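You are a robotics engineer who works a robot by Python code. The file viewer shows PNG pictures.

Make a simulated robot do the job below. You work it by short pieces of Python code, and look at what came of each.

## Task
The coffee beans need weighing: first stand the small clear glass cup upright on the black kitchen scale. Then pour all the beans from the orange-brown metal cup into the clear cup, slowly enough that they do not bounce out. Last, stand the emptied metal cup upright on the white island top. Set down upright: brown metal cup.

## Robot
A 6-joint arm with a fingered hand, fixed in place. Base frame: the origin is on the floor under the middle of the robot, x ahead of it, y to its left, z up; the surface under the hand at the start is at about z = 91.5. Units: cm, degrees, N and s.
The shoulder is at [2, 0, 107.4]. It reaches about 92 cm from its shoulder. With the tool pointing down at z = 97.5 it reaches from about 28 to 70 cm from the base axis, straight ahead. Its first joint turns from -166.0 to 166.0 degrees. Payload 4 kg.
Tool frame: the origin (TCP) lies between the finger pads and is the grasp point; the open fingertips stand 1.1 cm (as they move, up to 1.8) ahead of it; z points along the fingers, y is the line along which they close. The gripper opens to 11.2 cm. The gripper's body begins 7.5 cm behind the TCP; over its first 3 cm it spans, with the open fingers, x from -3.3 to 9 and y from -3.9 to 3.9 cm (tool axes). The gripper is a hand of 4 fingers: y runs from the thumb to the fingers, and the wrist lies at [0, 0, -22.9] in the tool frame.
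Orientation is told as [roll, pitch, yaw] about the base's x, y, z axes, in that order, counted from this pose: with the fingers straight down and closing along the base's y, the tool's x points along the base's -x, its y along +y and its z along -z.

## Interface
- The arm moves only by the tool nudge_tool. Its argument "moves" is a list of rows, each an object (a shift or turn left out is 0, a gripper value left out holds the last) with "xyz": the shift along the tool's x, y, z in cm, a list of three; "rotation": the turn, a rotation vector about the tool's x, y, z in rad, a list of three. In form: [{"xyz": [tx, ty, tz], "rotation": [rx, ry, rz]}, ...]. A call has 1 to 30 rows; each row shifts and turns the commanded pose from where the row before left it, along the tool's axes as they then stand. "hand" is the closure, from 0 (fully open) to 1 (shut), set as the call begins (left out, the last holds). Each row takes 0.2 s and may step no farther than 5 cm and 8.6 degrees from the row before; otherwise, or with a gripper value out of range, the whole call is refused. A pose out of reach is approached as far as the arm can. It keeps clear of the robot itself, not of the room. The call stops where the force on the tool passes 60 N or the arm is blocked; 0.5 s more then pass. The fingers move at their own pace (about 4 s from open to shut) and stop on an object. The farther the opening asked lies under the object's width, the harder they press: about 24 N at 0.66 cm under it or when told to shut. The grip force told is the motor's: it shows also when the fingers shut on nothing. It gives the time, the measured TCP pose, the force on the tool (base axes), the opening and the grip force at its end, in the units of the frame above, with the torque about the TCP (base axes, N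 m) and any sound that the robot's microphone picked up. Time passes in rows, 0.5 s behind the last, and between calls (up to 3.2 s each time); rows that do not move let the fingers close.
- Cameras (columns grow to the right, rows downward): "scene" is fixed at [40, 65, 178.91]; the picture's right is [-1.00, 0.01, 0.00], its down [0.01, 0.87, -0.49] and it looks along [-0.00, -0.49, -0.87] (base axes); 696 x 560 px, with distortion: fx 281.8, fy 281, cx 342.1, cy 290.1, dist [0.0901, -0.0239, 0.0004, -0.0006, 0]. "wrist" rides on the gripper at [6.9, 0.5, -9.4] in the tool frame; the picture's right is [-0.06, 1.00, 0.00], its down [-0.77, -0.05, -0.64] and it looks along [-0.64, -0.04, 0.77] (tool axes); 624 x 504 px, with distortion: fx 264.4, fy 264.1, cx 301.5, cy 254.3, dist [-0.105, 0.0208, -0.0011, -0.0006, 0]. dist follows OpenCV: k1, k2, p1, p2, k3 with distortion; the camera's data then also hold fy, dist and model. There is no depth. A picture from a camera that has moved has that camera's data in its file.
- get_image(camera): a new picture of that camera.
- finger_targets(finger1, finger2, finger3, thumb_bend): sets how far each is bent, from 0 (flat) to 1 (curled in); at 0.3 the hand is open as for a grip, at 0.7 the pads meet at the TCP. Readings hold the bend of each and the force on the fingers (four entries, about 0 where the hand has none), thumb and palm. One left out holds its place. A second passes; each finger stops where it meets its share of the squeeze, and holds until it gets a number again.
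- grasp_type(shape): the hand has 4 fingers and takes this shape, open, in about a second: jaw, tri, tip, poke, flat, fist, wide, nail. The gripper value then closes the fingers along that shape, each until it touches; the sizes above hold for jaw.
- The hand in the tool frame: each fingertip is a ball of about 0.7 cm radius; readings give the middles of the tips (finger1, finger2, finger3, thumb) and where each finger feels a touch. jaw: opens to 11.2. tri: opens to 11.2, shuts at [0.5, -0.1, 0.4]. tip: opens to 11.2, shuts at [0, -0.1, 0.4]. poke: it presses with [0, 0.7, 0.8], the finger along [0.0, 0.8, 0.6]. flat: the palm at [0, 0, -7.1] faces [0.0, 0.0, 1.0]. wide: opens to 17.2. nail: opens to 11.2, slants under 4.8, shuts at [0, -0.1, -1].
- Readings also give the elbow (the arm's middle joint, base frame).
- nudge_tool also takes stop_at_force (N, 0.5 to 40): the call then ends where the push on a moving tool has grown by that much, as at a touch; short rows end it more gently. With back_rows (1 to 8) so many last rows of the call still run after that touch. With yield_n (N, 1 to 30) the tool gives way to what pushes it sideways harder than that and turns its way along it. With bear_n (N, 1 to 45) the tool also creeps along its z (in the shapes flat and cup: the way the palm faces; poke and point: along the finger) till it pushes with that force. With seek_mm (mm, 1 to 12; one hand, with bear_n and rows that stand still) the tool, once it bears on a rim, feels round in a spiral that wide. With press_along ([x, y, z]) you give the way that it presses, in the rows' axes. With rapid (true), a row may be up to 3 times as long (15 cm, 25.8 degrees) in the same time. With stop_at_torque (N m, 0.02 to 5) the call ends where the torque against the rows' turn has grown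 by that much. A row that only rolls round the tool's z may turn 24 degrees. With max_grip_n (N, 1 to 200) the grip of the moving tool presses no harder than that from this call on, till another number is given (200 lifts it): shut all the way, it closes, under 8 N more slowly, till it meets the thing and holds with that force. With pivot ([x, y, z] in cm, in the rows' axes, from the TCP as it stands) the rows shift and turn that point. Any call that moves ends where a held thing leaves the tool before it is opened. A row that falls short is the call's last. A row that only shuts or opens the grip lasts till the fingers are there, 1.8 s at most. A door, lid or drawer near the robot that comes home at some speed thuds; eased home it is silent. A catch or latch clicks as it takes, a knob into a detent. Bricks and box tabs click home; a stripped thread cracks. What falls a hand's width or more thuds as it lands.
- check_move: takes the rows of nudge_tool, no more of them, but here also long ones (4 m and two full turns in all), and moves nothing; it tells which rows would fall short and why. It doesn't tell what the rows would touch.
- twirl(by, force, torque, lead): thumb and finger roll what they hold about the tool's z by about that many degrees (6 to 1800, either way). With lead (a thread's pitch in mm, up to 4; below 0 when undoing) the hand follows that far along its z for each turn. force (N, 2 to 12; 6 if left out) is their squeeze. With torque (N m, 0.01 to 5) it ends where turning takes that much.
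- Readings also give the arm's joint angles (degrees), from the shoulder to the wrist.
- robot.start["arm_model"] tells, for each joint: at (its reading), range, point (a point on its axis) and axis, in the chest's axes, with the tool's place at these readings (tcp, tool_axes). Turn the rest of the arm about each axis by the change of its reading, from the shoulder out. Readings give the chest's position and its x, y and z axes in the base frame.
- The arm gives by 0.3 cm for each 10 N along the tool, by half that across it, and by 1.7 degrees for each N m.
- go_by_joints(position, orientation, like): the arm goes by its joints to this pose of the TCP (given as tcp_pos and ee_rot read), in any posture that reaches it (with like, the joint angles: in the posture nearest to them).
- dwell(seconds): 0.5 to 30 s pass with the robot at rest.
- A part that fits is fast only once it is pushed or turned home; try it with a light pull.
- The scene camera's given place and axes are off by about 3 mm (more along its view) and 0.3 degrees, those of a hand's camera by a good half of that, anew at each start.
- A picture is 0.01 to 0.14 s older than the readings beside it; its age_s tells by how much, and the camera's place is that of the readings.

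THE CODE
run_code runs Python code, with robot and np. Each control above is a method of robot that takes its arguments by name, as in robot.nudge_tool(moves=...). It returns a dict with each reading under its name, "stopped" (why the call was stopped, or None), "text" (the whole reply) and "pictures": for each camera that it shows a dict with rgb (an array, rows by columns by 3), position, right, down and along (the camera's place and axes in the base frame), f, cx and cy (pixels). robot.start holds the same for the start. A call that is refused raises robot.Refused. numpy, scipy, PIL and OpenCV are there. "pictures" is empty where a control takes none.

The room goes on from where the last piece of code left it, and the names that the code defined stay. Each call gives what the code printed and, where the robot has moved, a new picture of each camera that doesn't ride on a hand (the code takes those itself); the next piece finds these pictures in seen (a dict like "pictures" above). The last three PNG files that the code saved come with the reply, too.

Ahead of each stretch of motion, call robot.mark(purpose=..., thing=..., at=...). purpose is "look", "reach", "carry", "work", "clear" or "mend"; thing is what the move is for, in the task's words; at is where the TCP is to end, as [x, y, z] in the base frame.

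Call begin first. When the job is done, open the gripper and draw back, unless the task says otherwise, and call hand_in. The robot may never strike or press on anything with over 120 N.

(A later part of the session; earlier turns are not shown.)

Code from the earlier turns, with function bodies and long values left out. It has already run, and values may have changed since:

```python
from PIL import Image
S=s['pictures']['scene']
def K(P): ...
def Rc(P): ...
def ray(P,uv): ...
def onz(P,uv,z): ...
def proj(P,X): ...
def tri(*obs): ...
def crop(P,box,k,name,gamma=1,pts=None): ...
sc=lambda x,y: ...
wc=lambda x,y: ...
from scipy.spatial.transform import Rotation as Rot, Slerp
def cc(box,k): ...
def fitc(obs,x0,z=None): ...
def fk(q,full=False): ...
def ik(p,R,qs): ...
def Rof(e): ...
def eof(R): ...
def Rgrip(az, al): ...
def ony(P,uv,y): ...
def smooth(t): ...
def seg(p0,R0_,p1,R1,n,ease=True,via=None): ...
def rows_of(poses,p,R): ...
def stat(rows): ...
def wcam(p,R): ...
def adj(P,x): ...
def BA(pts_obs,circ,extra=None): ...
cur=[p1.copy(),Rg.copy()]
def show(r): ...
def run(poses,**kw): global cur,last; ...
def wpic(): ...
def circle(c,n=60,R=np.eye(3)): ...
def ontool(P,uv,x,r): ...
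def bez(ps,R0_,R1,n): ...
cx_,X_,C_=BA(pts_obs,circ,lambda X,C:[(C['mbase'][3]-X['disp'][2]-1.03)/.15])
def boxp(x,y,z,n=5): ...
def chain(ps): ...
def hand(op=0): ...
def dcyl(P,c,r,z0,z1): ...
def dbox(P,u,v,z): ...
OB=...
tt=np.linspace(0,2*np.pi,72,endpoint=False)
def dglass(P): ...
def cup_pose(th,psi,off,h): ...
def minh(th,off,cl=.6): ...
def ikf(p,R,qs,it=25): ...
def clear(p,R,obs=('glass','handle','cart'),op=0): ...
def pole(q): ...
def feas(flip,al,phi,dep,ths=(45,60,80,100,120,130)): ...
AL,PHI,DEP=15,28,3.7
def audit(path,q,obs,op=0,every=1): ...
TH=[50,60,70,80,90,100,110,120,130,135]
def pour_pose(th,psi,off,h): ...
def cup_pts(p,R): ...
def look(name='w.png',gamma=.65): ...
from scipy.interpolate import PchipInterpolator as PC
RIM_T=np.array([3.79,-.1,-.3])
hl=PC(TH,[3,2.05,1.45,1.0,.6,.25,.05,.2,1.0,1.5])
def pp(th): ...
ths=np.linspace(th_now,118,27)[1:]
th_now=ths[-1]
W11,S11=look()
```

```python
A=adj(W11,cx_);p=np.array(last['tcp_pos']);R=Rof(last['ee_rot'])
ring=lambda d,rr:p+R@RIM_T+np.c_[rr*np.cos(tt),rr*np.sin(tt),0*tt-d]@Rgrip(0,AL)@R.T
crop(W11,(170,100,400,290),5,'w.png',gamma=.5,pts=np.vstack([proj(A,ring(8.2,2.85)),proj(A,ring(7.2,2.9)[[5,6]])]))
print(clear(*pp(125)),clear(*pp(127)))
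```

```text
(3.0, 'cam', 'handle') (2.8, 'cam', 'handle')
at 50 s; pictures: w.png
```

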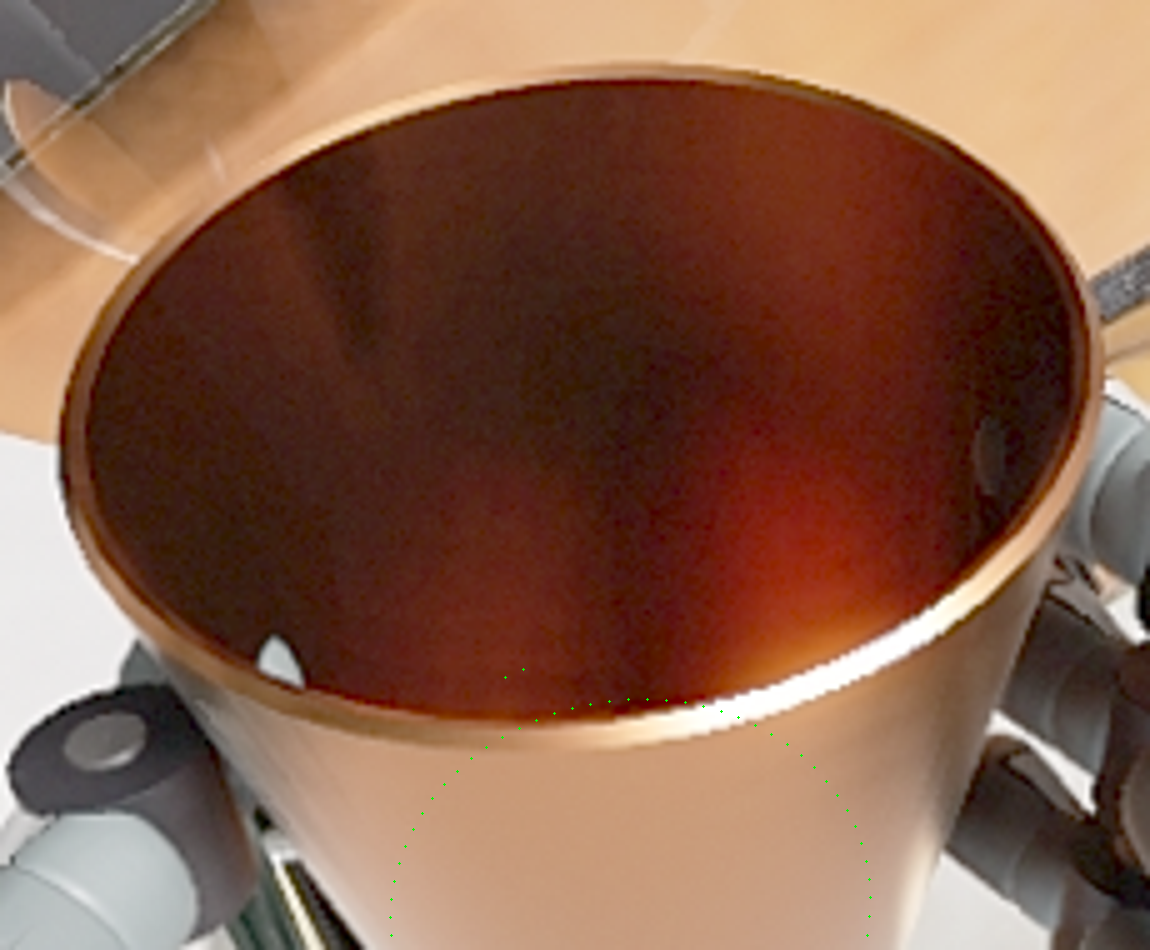

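```python
ths=np.linspace(th_now,125,8)[1:]
r=run([pp(t) for t in ths]);th_now=ths[-1]
W12,S12=look()
Ri=Rgrip(70,AL);I=np.array([55,27,114.12-(109.3-91.5)])
mid=np.array([46,31,117.])
def tilt(R): return round(float(np.degrees(np.arccos(np.clip((R@Rgrip(0,AL).T)[2,2],-1,1)))))
N=30
pos=[x[0] for x in bez([cur[0],cur[0]+[3,0,10],I+[-4,2,33],I+[0,0,18],I+[0,0,1.6]],cur[1],Ri,N)]
sl=Slerp([0,1],Rot.from_matrix([cur[1],Ri]));print(np.degrees(Rot.from_matrix(cur[1].T@Ri).magnitude()))
wv=np.r_[.2,.5,.8,np.ones(15),.8,.6,.4,.2,np.zeros(8)];u=np.cumsum(wv)/wv.sum()
pathC=[(pos[i],sl(min(1,u[i])).as_matrix()) for i in range(N)]
q=audit(pathC,last['joint angles'],('glass','handle','cart','island'))
print([(tilt(x[1]),round(float(dglass(cup_pts(*x)).min()),1),round(float(OB['cart'](cup_pts(*x)).min()),1)) for x in pathC])
rows=rows_of(pathC,*cur);print(stat(rows));print(robot.check_move(moves=rows)['text'])
```

```text
(7, np.float64(0.14), np.float64(1.03))
{'stopped': None, 'time': 51.6, 'tcp_pos': [21.11, 38.32, 120.17], 'ee_rot': [35.3, -47.5, 6.5], 'contact_force': [0.0, -0.1, -1.5], 'moment': [0.0, 0.01, -0.03], 'width': 5.92, 'grasp_force': 15.8, 'finger forces': [5.7, 5.1, 5.4, 0.0, 16.7, 0.1], 'fingertips': [[1.87, 3.44, 0.43], [0.01, 3.37, 0.46], [-1.92, 3.26, 0.36], [-0.02, -4.0, 0.32]], 'joint angles': [-81.5, -8.3, 0.0, 132.9, 25.6, 2.8, -45.0]}
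['touch: [[1.93, 3.03, 0.28], [0.02, 2.92, 0.39], [-1.87, 2.79, 0.6], [0.13, -3.58, 0.4]]', "joints allow a turn about the tool's z of: [210.0, -120.0]"]
err [ 0.08 -0.09 -0.09] [ 0.19  0.36 -0.23]
145.2507529430568
0 [ 21.08  38.41 120.43] [-81.  -9. 132.  25.   3. -44.] 14.7 (3.3, 'cam', 'handle') 3.8
1 [ 21.28  38.4  120.93] [-79.  -9. 131.  23.   5. -42.] 15.6 (4.1, 'cam', 'handle') 4.3
2 [ 21.68  38.34 121.68] [-76. -10. 130.  19.   6. -38.] 17.0 (4.6, 'thumb', 'glass') 5.2
3 [ 22.38  38.19 122.59] [-71. -11. 128.  13.   8. -33.] 18.7 (5.2, 'thumb', 'glass') 6.3
4 [ 23.41  37.93 123.54] [-65. -11. 127.   6.  10. -29.] 20.4 (6.0, 'thumb', 'glass') 7.6
5 [ 24.79  37.55 124.42] [-57. -11. 125.  -2.  11. -24.] 22.1 (6.9, 'thumb', 'glass') 8.9
6 [ 26.47  37.06 125.16] [-49. -11. 123. -11.  12. -19.] 23.8 (8.0, 'thumb', 'glass') 10.0
7 [ 28.41  36.46 125.71] [-41.  -9. 122. -19.  13. -14.] 25.4 (9.1, 'thumb', 'glass') 10.7
8 [ 30.56  35.78 126.05] [-34.  -7. 120. -27.  13.  -9.] 27.1 (10.3, 'thumb', 'glass') 11.1
9 [ 32.86  35.02 126.15] [-27.  -4. 118. -34.  13.  -3.] 28.9 (11.6, 'thumb', 'glass') 11.2
10 [ 35.28  34.22 125.99] [-22.  -1. 116. -41.  12.   2.] 30.6 (12.3, 'thumb', 'cart') 11.2
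11 [ 37.75  33.37 125.55] [-17.   3. 115. -46.  11.   7.] 32.4 (12.1, 'thumb', 'cart') 11.2
12 [ 40.24  32.52 124.82] [-13.   7. 113. -50.  10.  12.] 33.8 (11.9, 'thumb', 'cart') 11.2
13 [ 42.67  31.66 123.79] [ -9.  11. 111. -54.   8.  16.] 30.2 (11.7, 'thumb', 'cart') 11.2
14 [ 44.98  30.83 122.45] [ -7.  15. 110. -57.   6.  21.] 27.2 (11.6, 'thumb', 'cart') 11.2
15 [ 47.11  30.06 120.8 ] [ -5.  19. 109. -59.   4.  25.] 24.8 (11.6, 'thumb', 'cart') 11.2
16 [ 49.    29.36 118.89] [ -3.  23. 109. -61.   2.  29.] 22.7 (11.6, 'thumb', 'cart') 11.2
17 [ 50.61  28.76 116.77] [ -2.  28. 109. -63.  -1.  33.] 20.9 (11.7, 'thumb', 'cart') 11.2
18 [ 51.91  28.26 114.52] [ -1.  32. 109. -64.  -3.  35.] 19.5 (11.8, 'thumb', 'cart') 11.2
19 [ 52.91  27.87 112.2 ] [ -0.  35. 109. -66.  -6.  36.] 18.4 (12.0, 'thumb', 'cart') 11.2
20 [ 53.66  27.57 109.91] [  0.  39. 109. -67.  -7.  35.] 17.5 (12.4, 'thumb', 'cart') 11.2
21 [ 54.18  27.36 107.71] [  1.  42. 108. -67.  -9.  34.] 16.8 (12.9, 'thumb', 'cart') 11.2
22 [ 54.53  27.21 105.64] [  1.  45. 108. -68.  -9.  32.] 16.3 (11.2, 'box', 'island') 11.2
23 [ 54.75  27.11 103.75] [  1.  47. 108. -68. -10.  29.] 15.8 (9.3, 'box', 'island') 11.2
24 [ 54.88  27.05 102.08] [  1.  49. 108. -69. -11.  27.] 15.4 (7.6, 'box', 'island') 11.2
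25 [ 54.95  27.02 100.65] [  1.  51. 108. -69. -11.  26.] 15.1 (6.2, 'box', 'island') 11.2
26 [54.99 27.01 99.49] [  1.  53. 107. -69. -12.  24.] 14.8 (5.1, 'box', 'island') 11.2
27 [55.   27.   98.64] [  1.  54. 107. -69. -12.  23.] 14.6 (4.2, 'box', 'island') 11.2
28 [55.  27.  98.1] [  1.  55. 107. -69. -12.  23.] 14.5 (3.7, 'box', 'island') 11.2
29 [55.   27.   97.92] [  1.  55. 107. -70. -12.  23.] 14.5 (3.5, 'box', 'island') 11.2
[(124, 1.7, 5.5), (122, 2.1, 6.0), (117, 2.8, 6.9), (112, 3.7, 8.0), (105, 4.7, 9.2), (99, 5.7, 10.4), (93, 6.8, 11.6), (86, 8.0, 12.5), (79, 9.4, 12.3), (72, 10.9, 12.0), (65, 12.6, 11.6), (58, 14.4, 11.3), (51, 16.3, 11.1), (44, 18.2, 11.1), (36, 20.1, 11.2), (29, 21.9, 11.4), (22, 23.6, 11.7), (15, 25.2, 12.1), (9, 26.6, 12.5), (4, 27.8, 13.0), (1, 28.7, 13.5), (0, 29.4, 13.9), (0, 29.7, 14.2), (0, 30.0, 14.4), (0, 30.1, 14.5), (0, 30.2, 14.6), (0, 30.2, 14.7), (0, 30.3, 14.7), (0, 30.3, 14.7), (0, 30.3, 14.7)]
(30, np.float64(2.8), np.float64(7.85))
every row is in reach
fingertips at the last pose, as now bent (base frame): [[58.6, 26.6, 99.4], [58.4, 26.2, 97.6], [58.1, 25.7, 95.7], [51.3, 28.6, 97.6]]
at 52 s; pictures: scene, w.png, s.png
```

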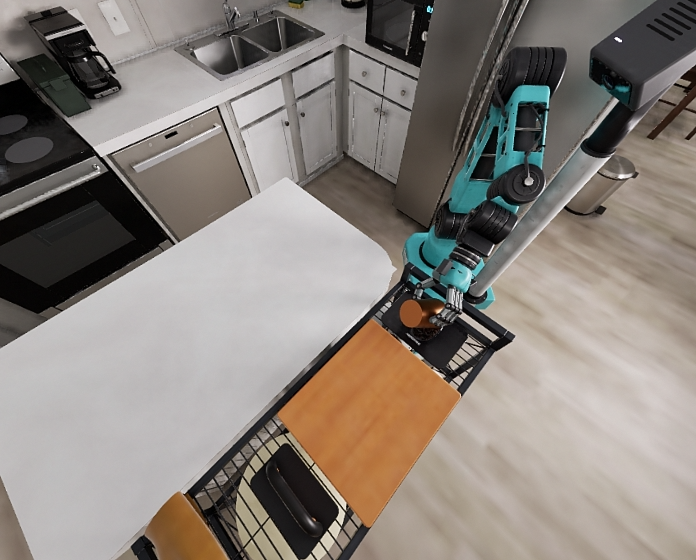

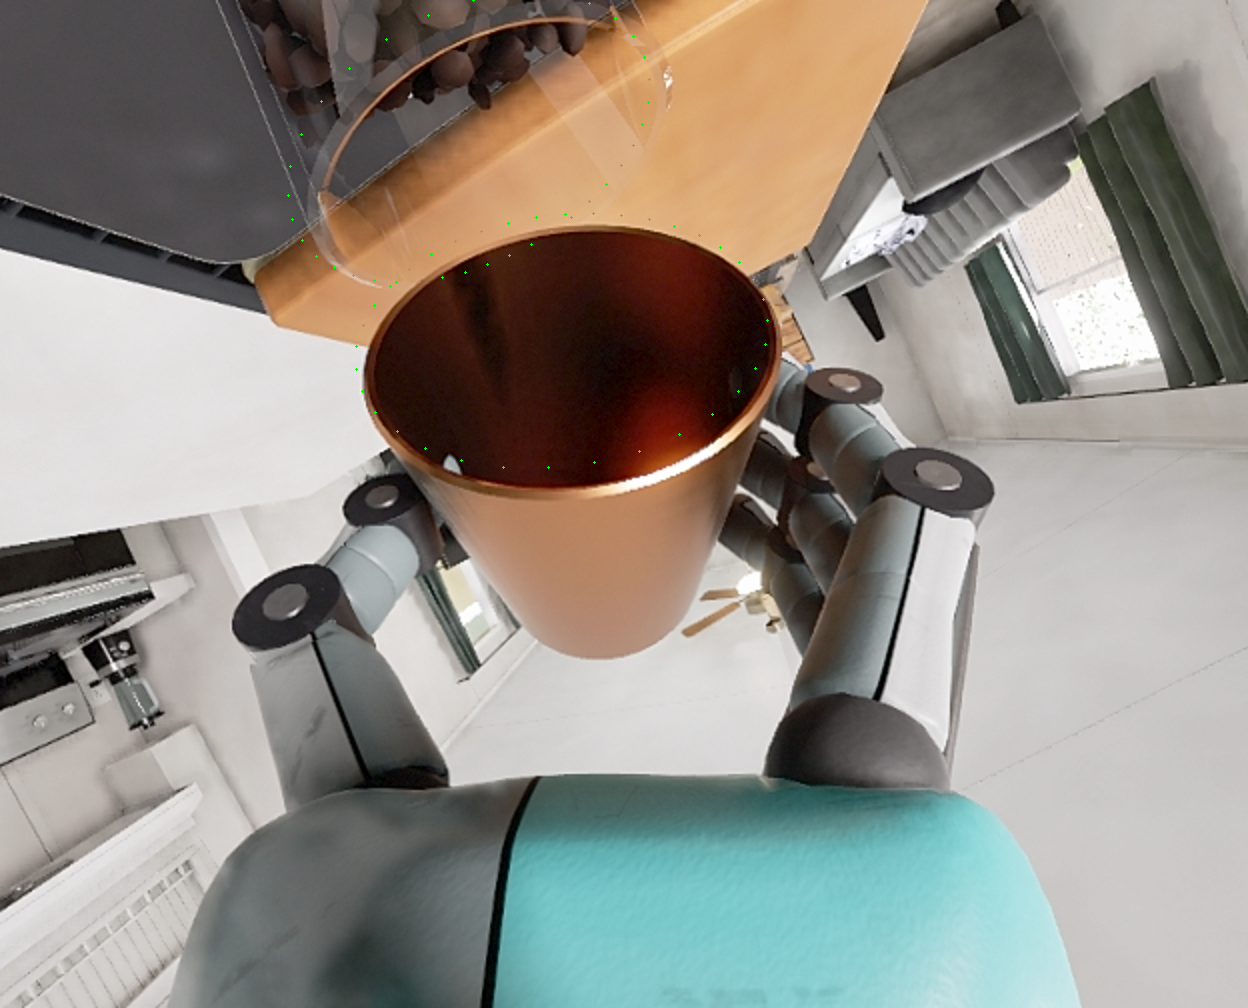

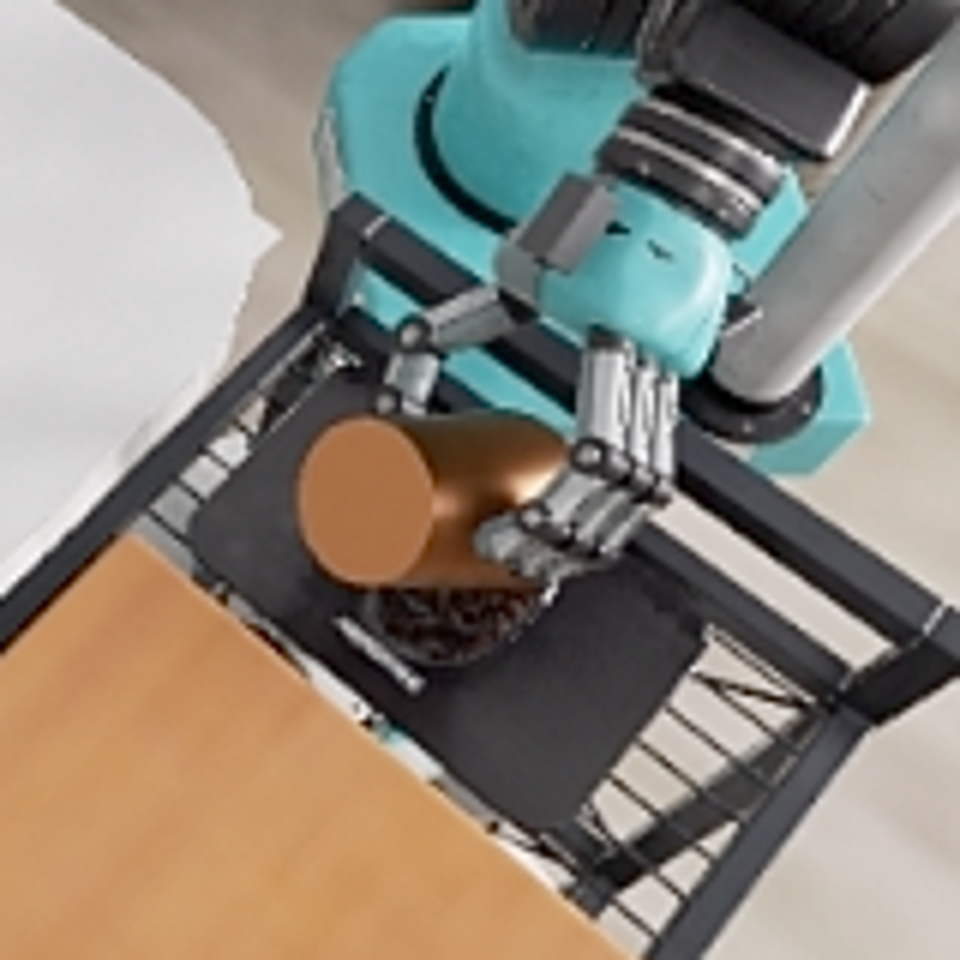

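```python
robot.mark(purpose='carry',thing='emptied orange-brown metal cup',at=I.tolist())
r=run(pathC)
if not r['stopped'] and abs(r['width']-5.92)<.2:
    r=run(seg(cur[0],cur[1],I+[0,0,-1.0],Ri,13,ease=False),stop_at_force=2.5)
W13=wpic();S13=robot.get_image(camera='scene')['pictures']['scene']
crop(W13,(0,0,624,504),2,'w.png',gamma=.8)
crop(S13,(370,270,490,390),8,'s.png',gamma=.6)
```

```text
(30, np.float64(2.8), np.float64(7.85))
{'stopped': None, 'time': 57.9, 'tcp_pos': [55.03, 26.98, 97.72], 'ee_rot': [-1.3, 75.1, -111.3], 'contact_force': [-0.1, -0.7, -0.9], 'moment': [0.0, 0.0, -0.01], 'width': 5.92, 'grasp_force': 15.9, 'finger forces': [5.7, 5.4, 5.5, 0.0, 16.8, 0.1], 'fingertips': [[1.87, 3.44, 0.43], [0.01, 3.37, 0.46], [-1.92, 3.26, 0.36], [-0.02, -4.0, 0.32]], 'joint angles': [1.4, 55.5, 0.0, 106.9, -69.7, -12.5, 22.6]}
['touch: [[1.89, 2.99, 0.41], [-0.03, 3.08, 0.41], [-1.87, 2.74, 0.62], [0.09, -3.58, 0.4]]', "joints allow a turn about the tool's z of: [150.0, -190.0]"]
err [ 0.03 -0.02 -0.2 ] [ 0.21  0.28 -0.04]
(13, np.float64(0.2), np.float64(0.0))
{'stopped': "stopped in row 9: the force on the tool changed by as much as was asked; the commanded pose now lies on the row's line, as far along as the tool got", 'time': 60.1, 'tcp_pos': [55.1, 27.04, 96.27], 'ee_rot': [-1.0, 75.1, -111.1], 'contact_force': [0.3, -0.1, 0.9], 'moment': [-0.06, -0.03, 0.02], 'width': 5.92, 'grasp_force': 15.9, 'finger forces': [5.6, 5.5, 5.8, 0.0, 16.7, 0.0], 'fingertips': [[1.95, 3.45, 0.46], [0.01, 3.37, 0.46], [-1.92, 3.26, 0.36], [-0.02, -4.0, 0.32]], 'joint angles': [1.4, 57.3, 0.0, 106.4, -70.0, -13.0, 21.3]}
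['touch: [[1.92, 3.0, 0.37], [0.0, 3.05, 0.33], [-1.96, 2.99, 0.52], [0.04, -3.67, 0.42]]', "joints allow a turn about the tool's z of: [150.0, -190.0]", "stopped in row 9: the force on the tool changed by as much as was asked; the commanded pose now lies on the row's line, as far along as the tool got"]
err [0.1  0.04 0.95] [ 0.18  0.21 -0.13]
at 60 s; pictures: scene, w.png, s.png
```

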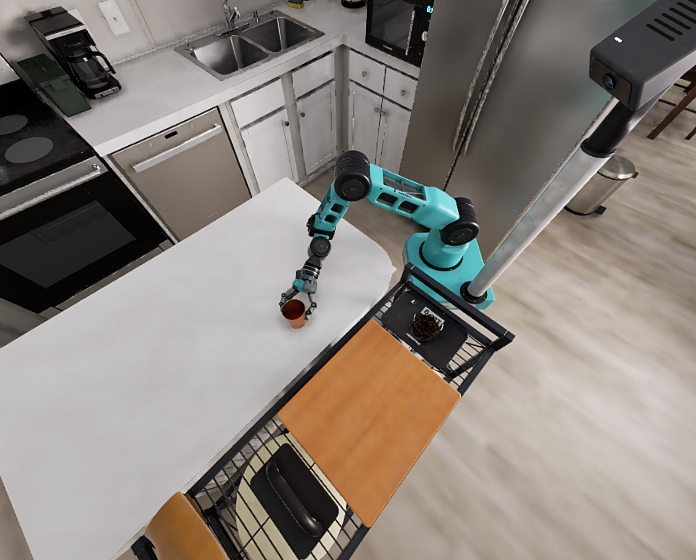

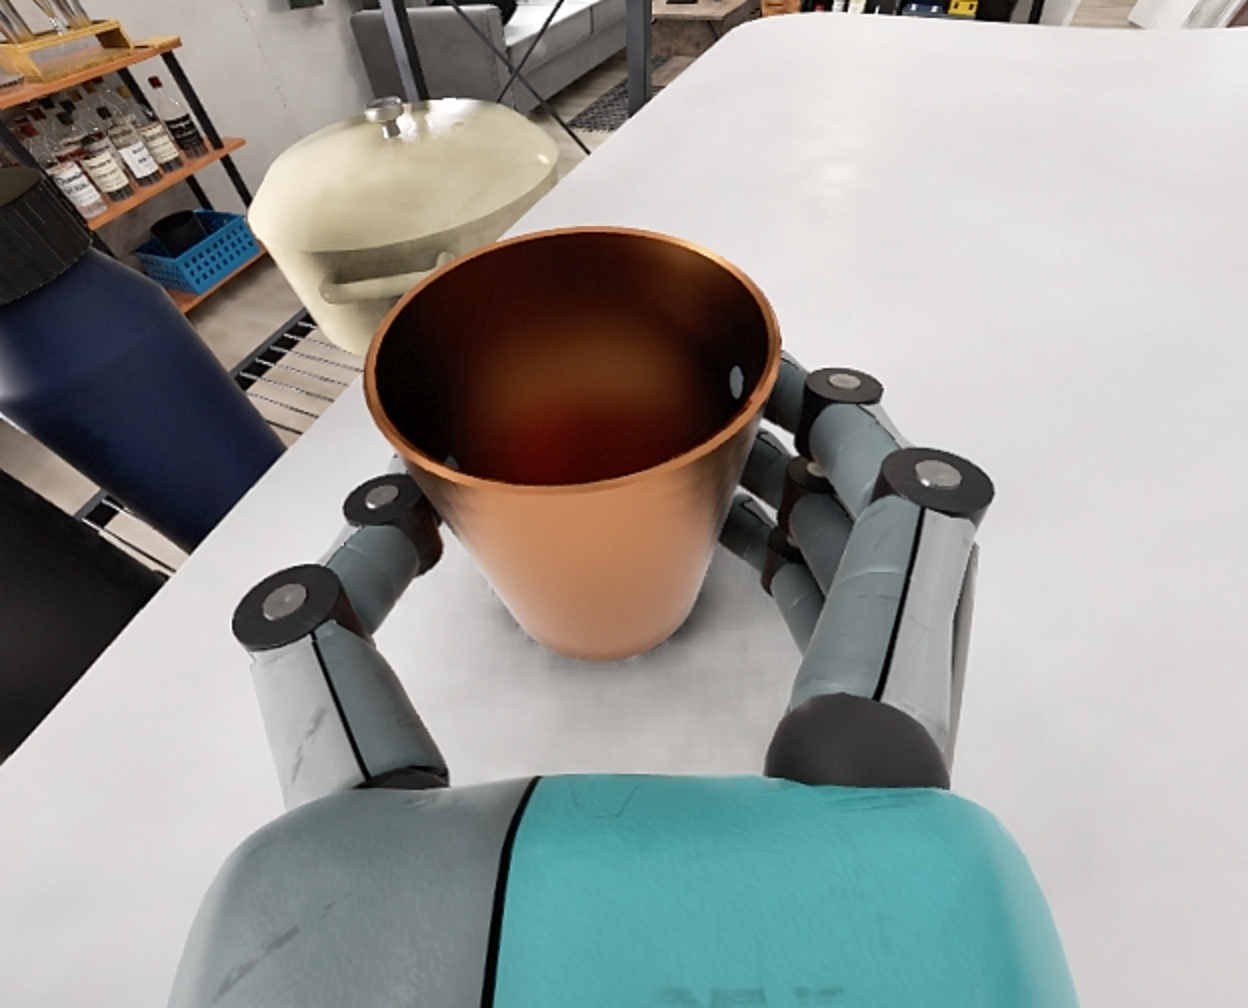

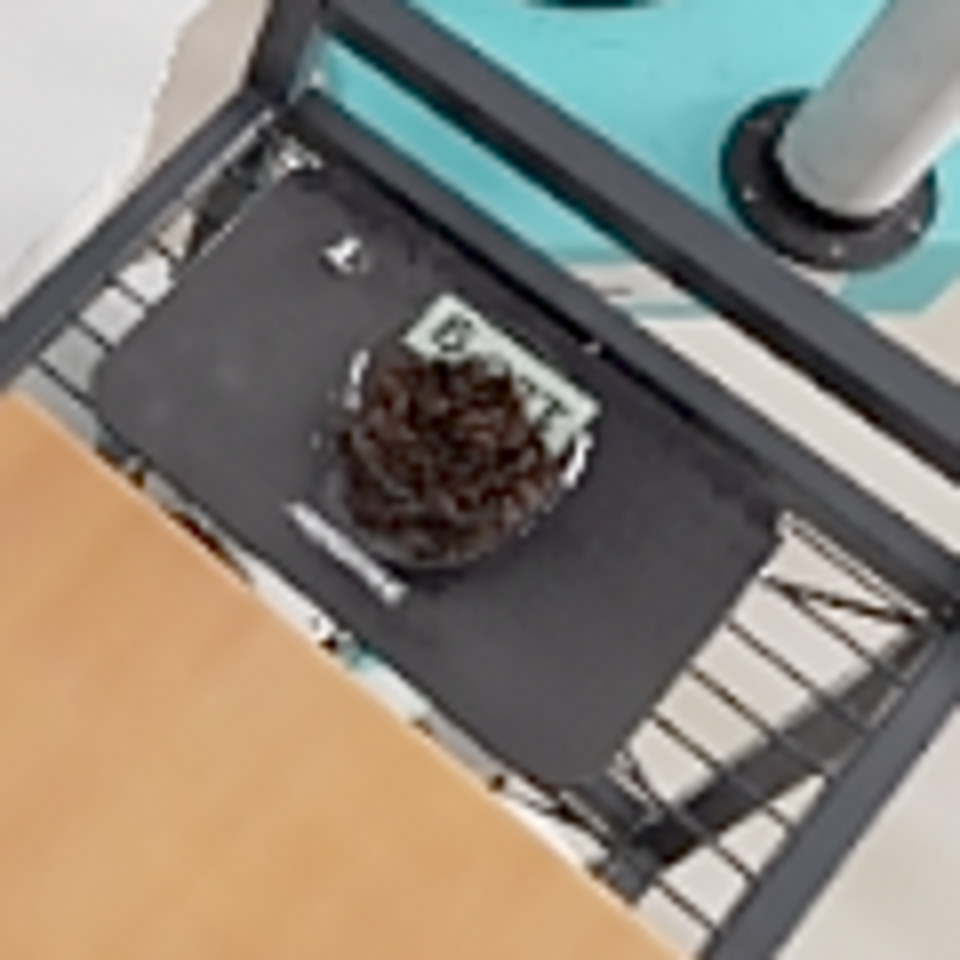

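```python
E=cur[0]+np.array([-1.0,-2.7,17]);Re=Rgrip(66,35)
robot.mark(purpose='clear',thing='emptied orange-brown metal cup',at=E.tolist())
r=run([(cur[0],cur[1])],hand=0.0)
if r['width']>8.5:
    path=bez([cur[0],cur[0]+[-.5,-1.3,8],E],cur[1],Re,10)
    t=robot.check_move(moves=rows_of(path,*cur))['text'];print(t)
    if t.startswith('every'): r=run(path,hand=0.0)
W14=wpic();S14=robot.get_image(camera='scene')['pictures']['scene']
crop(W14,(160,170,460,410),4,'w.png',gamma=.5)
crop(S14,(230,240,530,560),4,'s.png',gamma=.7)
d=np.abs(S14['rgb'].astype(int)-S['rgb'].astype(int)).max(2)
Image.fromarray(np.clip(d*4,0,255).astype(np.uint8)).resize((1392,1120)).save('d.png')
```

```text
(1, np.float64(0.0), np.float64(0.0))
{'stopped': None, 'time': 61.9, 'tcp_pos': [55.1, 27.04, 96.26], 'ee_rot': [-1.3, 75.0, -111.4], 'contact_force': [-0.6, -0.3, -0.5], 'moment': [-0.05, -0.02, -0.01], 'width': 11.2, 'grasp_force': 0.1, 'finger forces': [0.0, 0.1, 0.0, 0.0, 0.0, 0.0], 'fingertips': [[1.87, 6.18, 0.47], [-0.04, 6.29, 0.43], [-1.9, 6.27, 0.49], [0.07, -6.48, 0.29]], 'joint angles': [1.4, 57.4, 0.0, 106.4, -70.0, -13.0, 21.3]}
['mean force: [0.12, -0.03, -0.01]', "joints allow a turn about the tool's z of: [150.0, -190.0]"]
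err [ 0.    0.   -0.01] [-0.07  0.11 -0.01]
every row is in reach
fingertips at the last pose, as now bent (base frame): [[60.3, 23.1, 114.7], [59.9, 22.0, 113.2], [59.5, 21.0, 111.6], [48.3, 27.1, 113.2]]
(10, np.float64(2.55), np.float64(4.41))
{'stopped': None, 'time': 64.2, 'tcp_pos': [53.92, 24.26, 113.42], 'ee_rot': [0.0, 55.0, -113.6], 'contact_force': [-0.3, -0.2, 0.2], 'moment': [0.01, 0.02, -0.02], 'width': 11.18, 'grasp_force': 0.1, 'finger forces': [0.1, 0.0, 0.0, 0.0, 0.0, 0.0], 'fingertips': [[1.87, 6.18, 0.47], [-0.04, 6.29, 0.43], [-1.89, 6.26, 0.48], [0.07, -6.48, 0.29]], 'joint angles': [-1.5, 26.7, 0.0, 101.3, -49.9, 13.7, 55.0]}
["joints allow a turn about the tool's z of: [110.0, -220.0]"]
err [-0.18 -0.08  0.15] [ 0.  -0.   0.4]
at 64 s; pictures: scene, w.png, s.png, d.png
```

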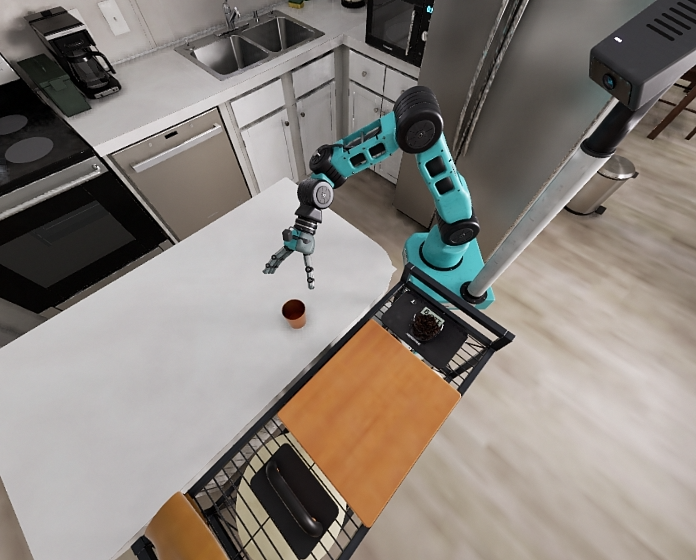

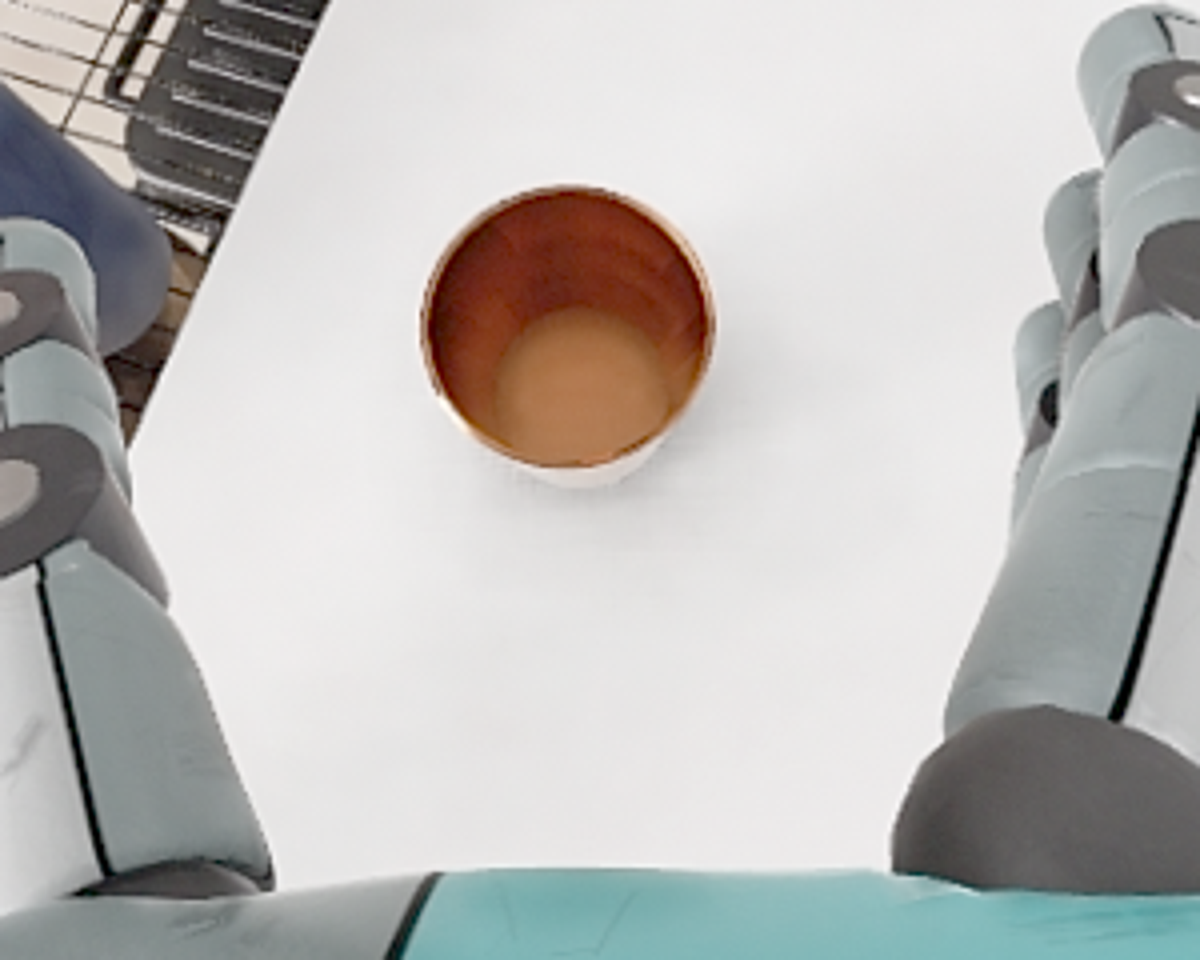

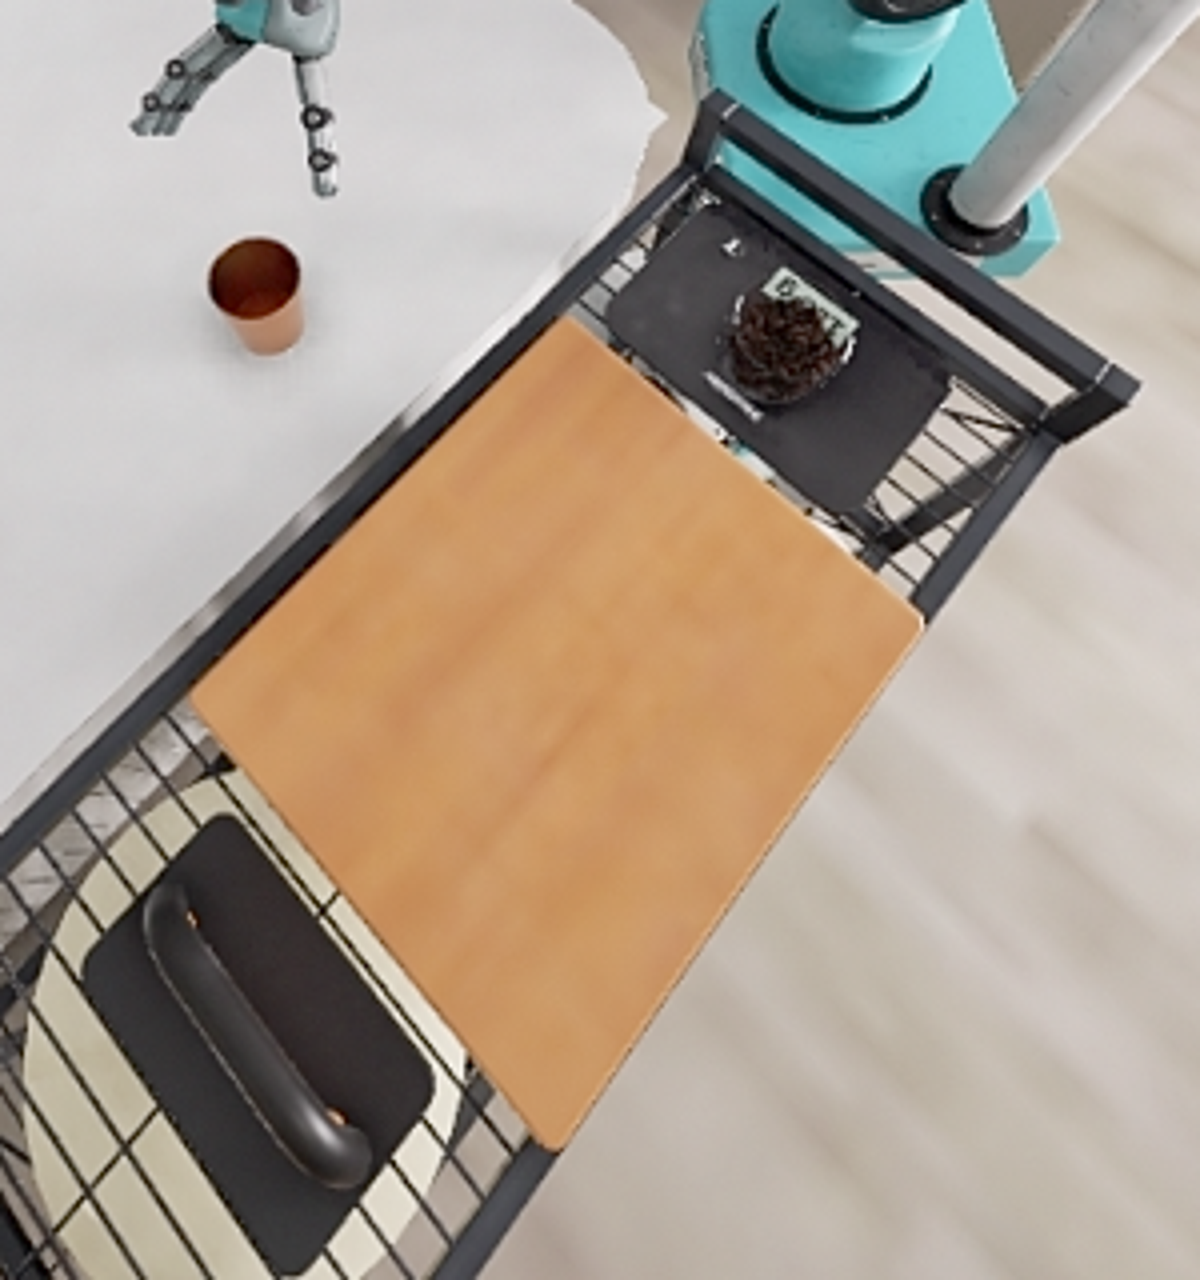

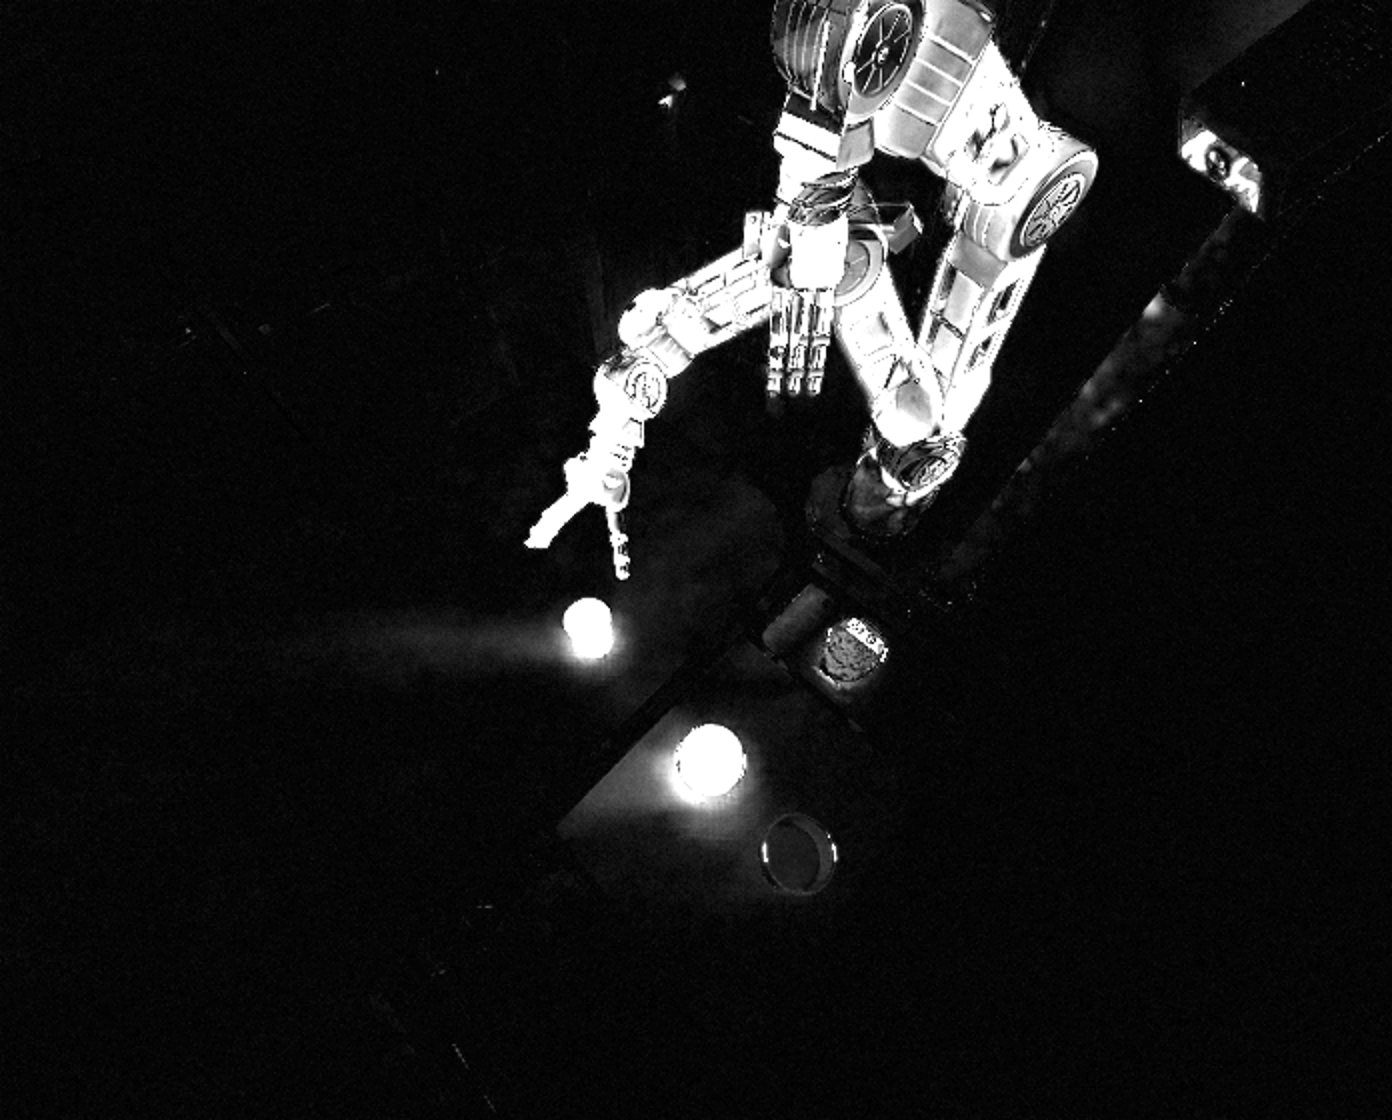

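Request:
hand_in()

```text
Handed in.
```

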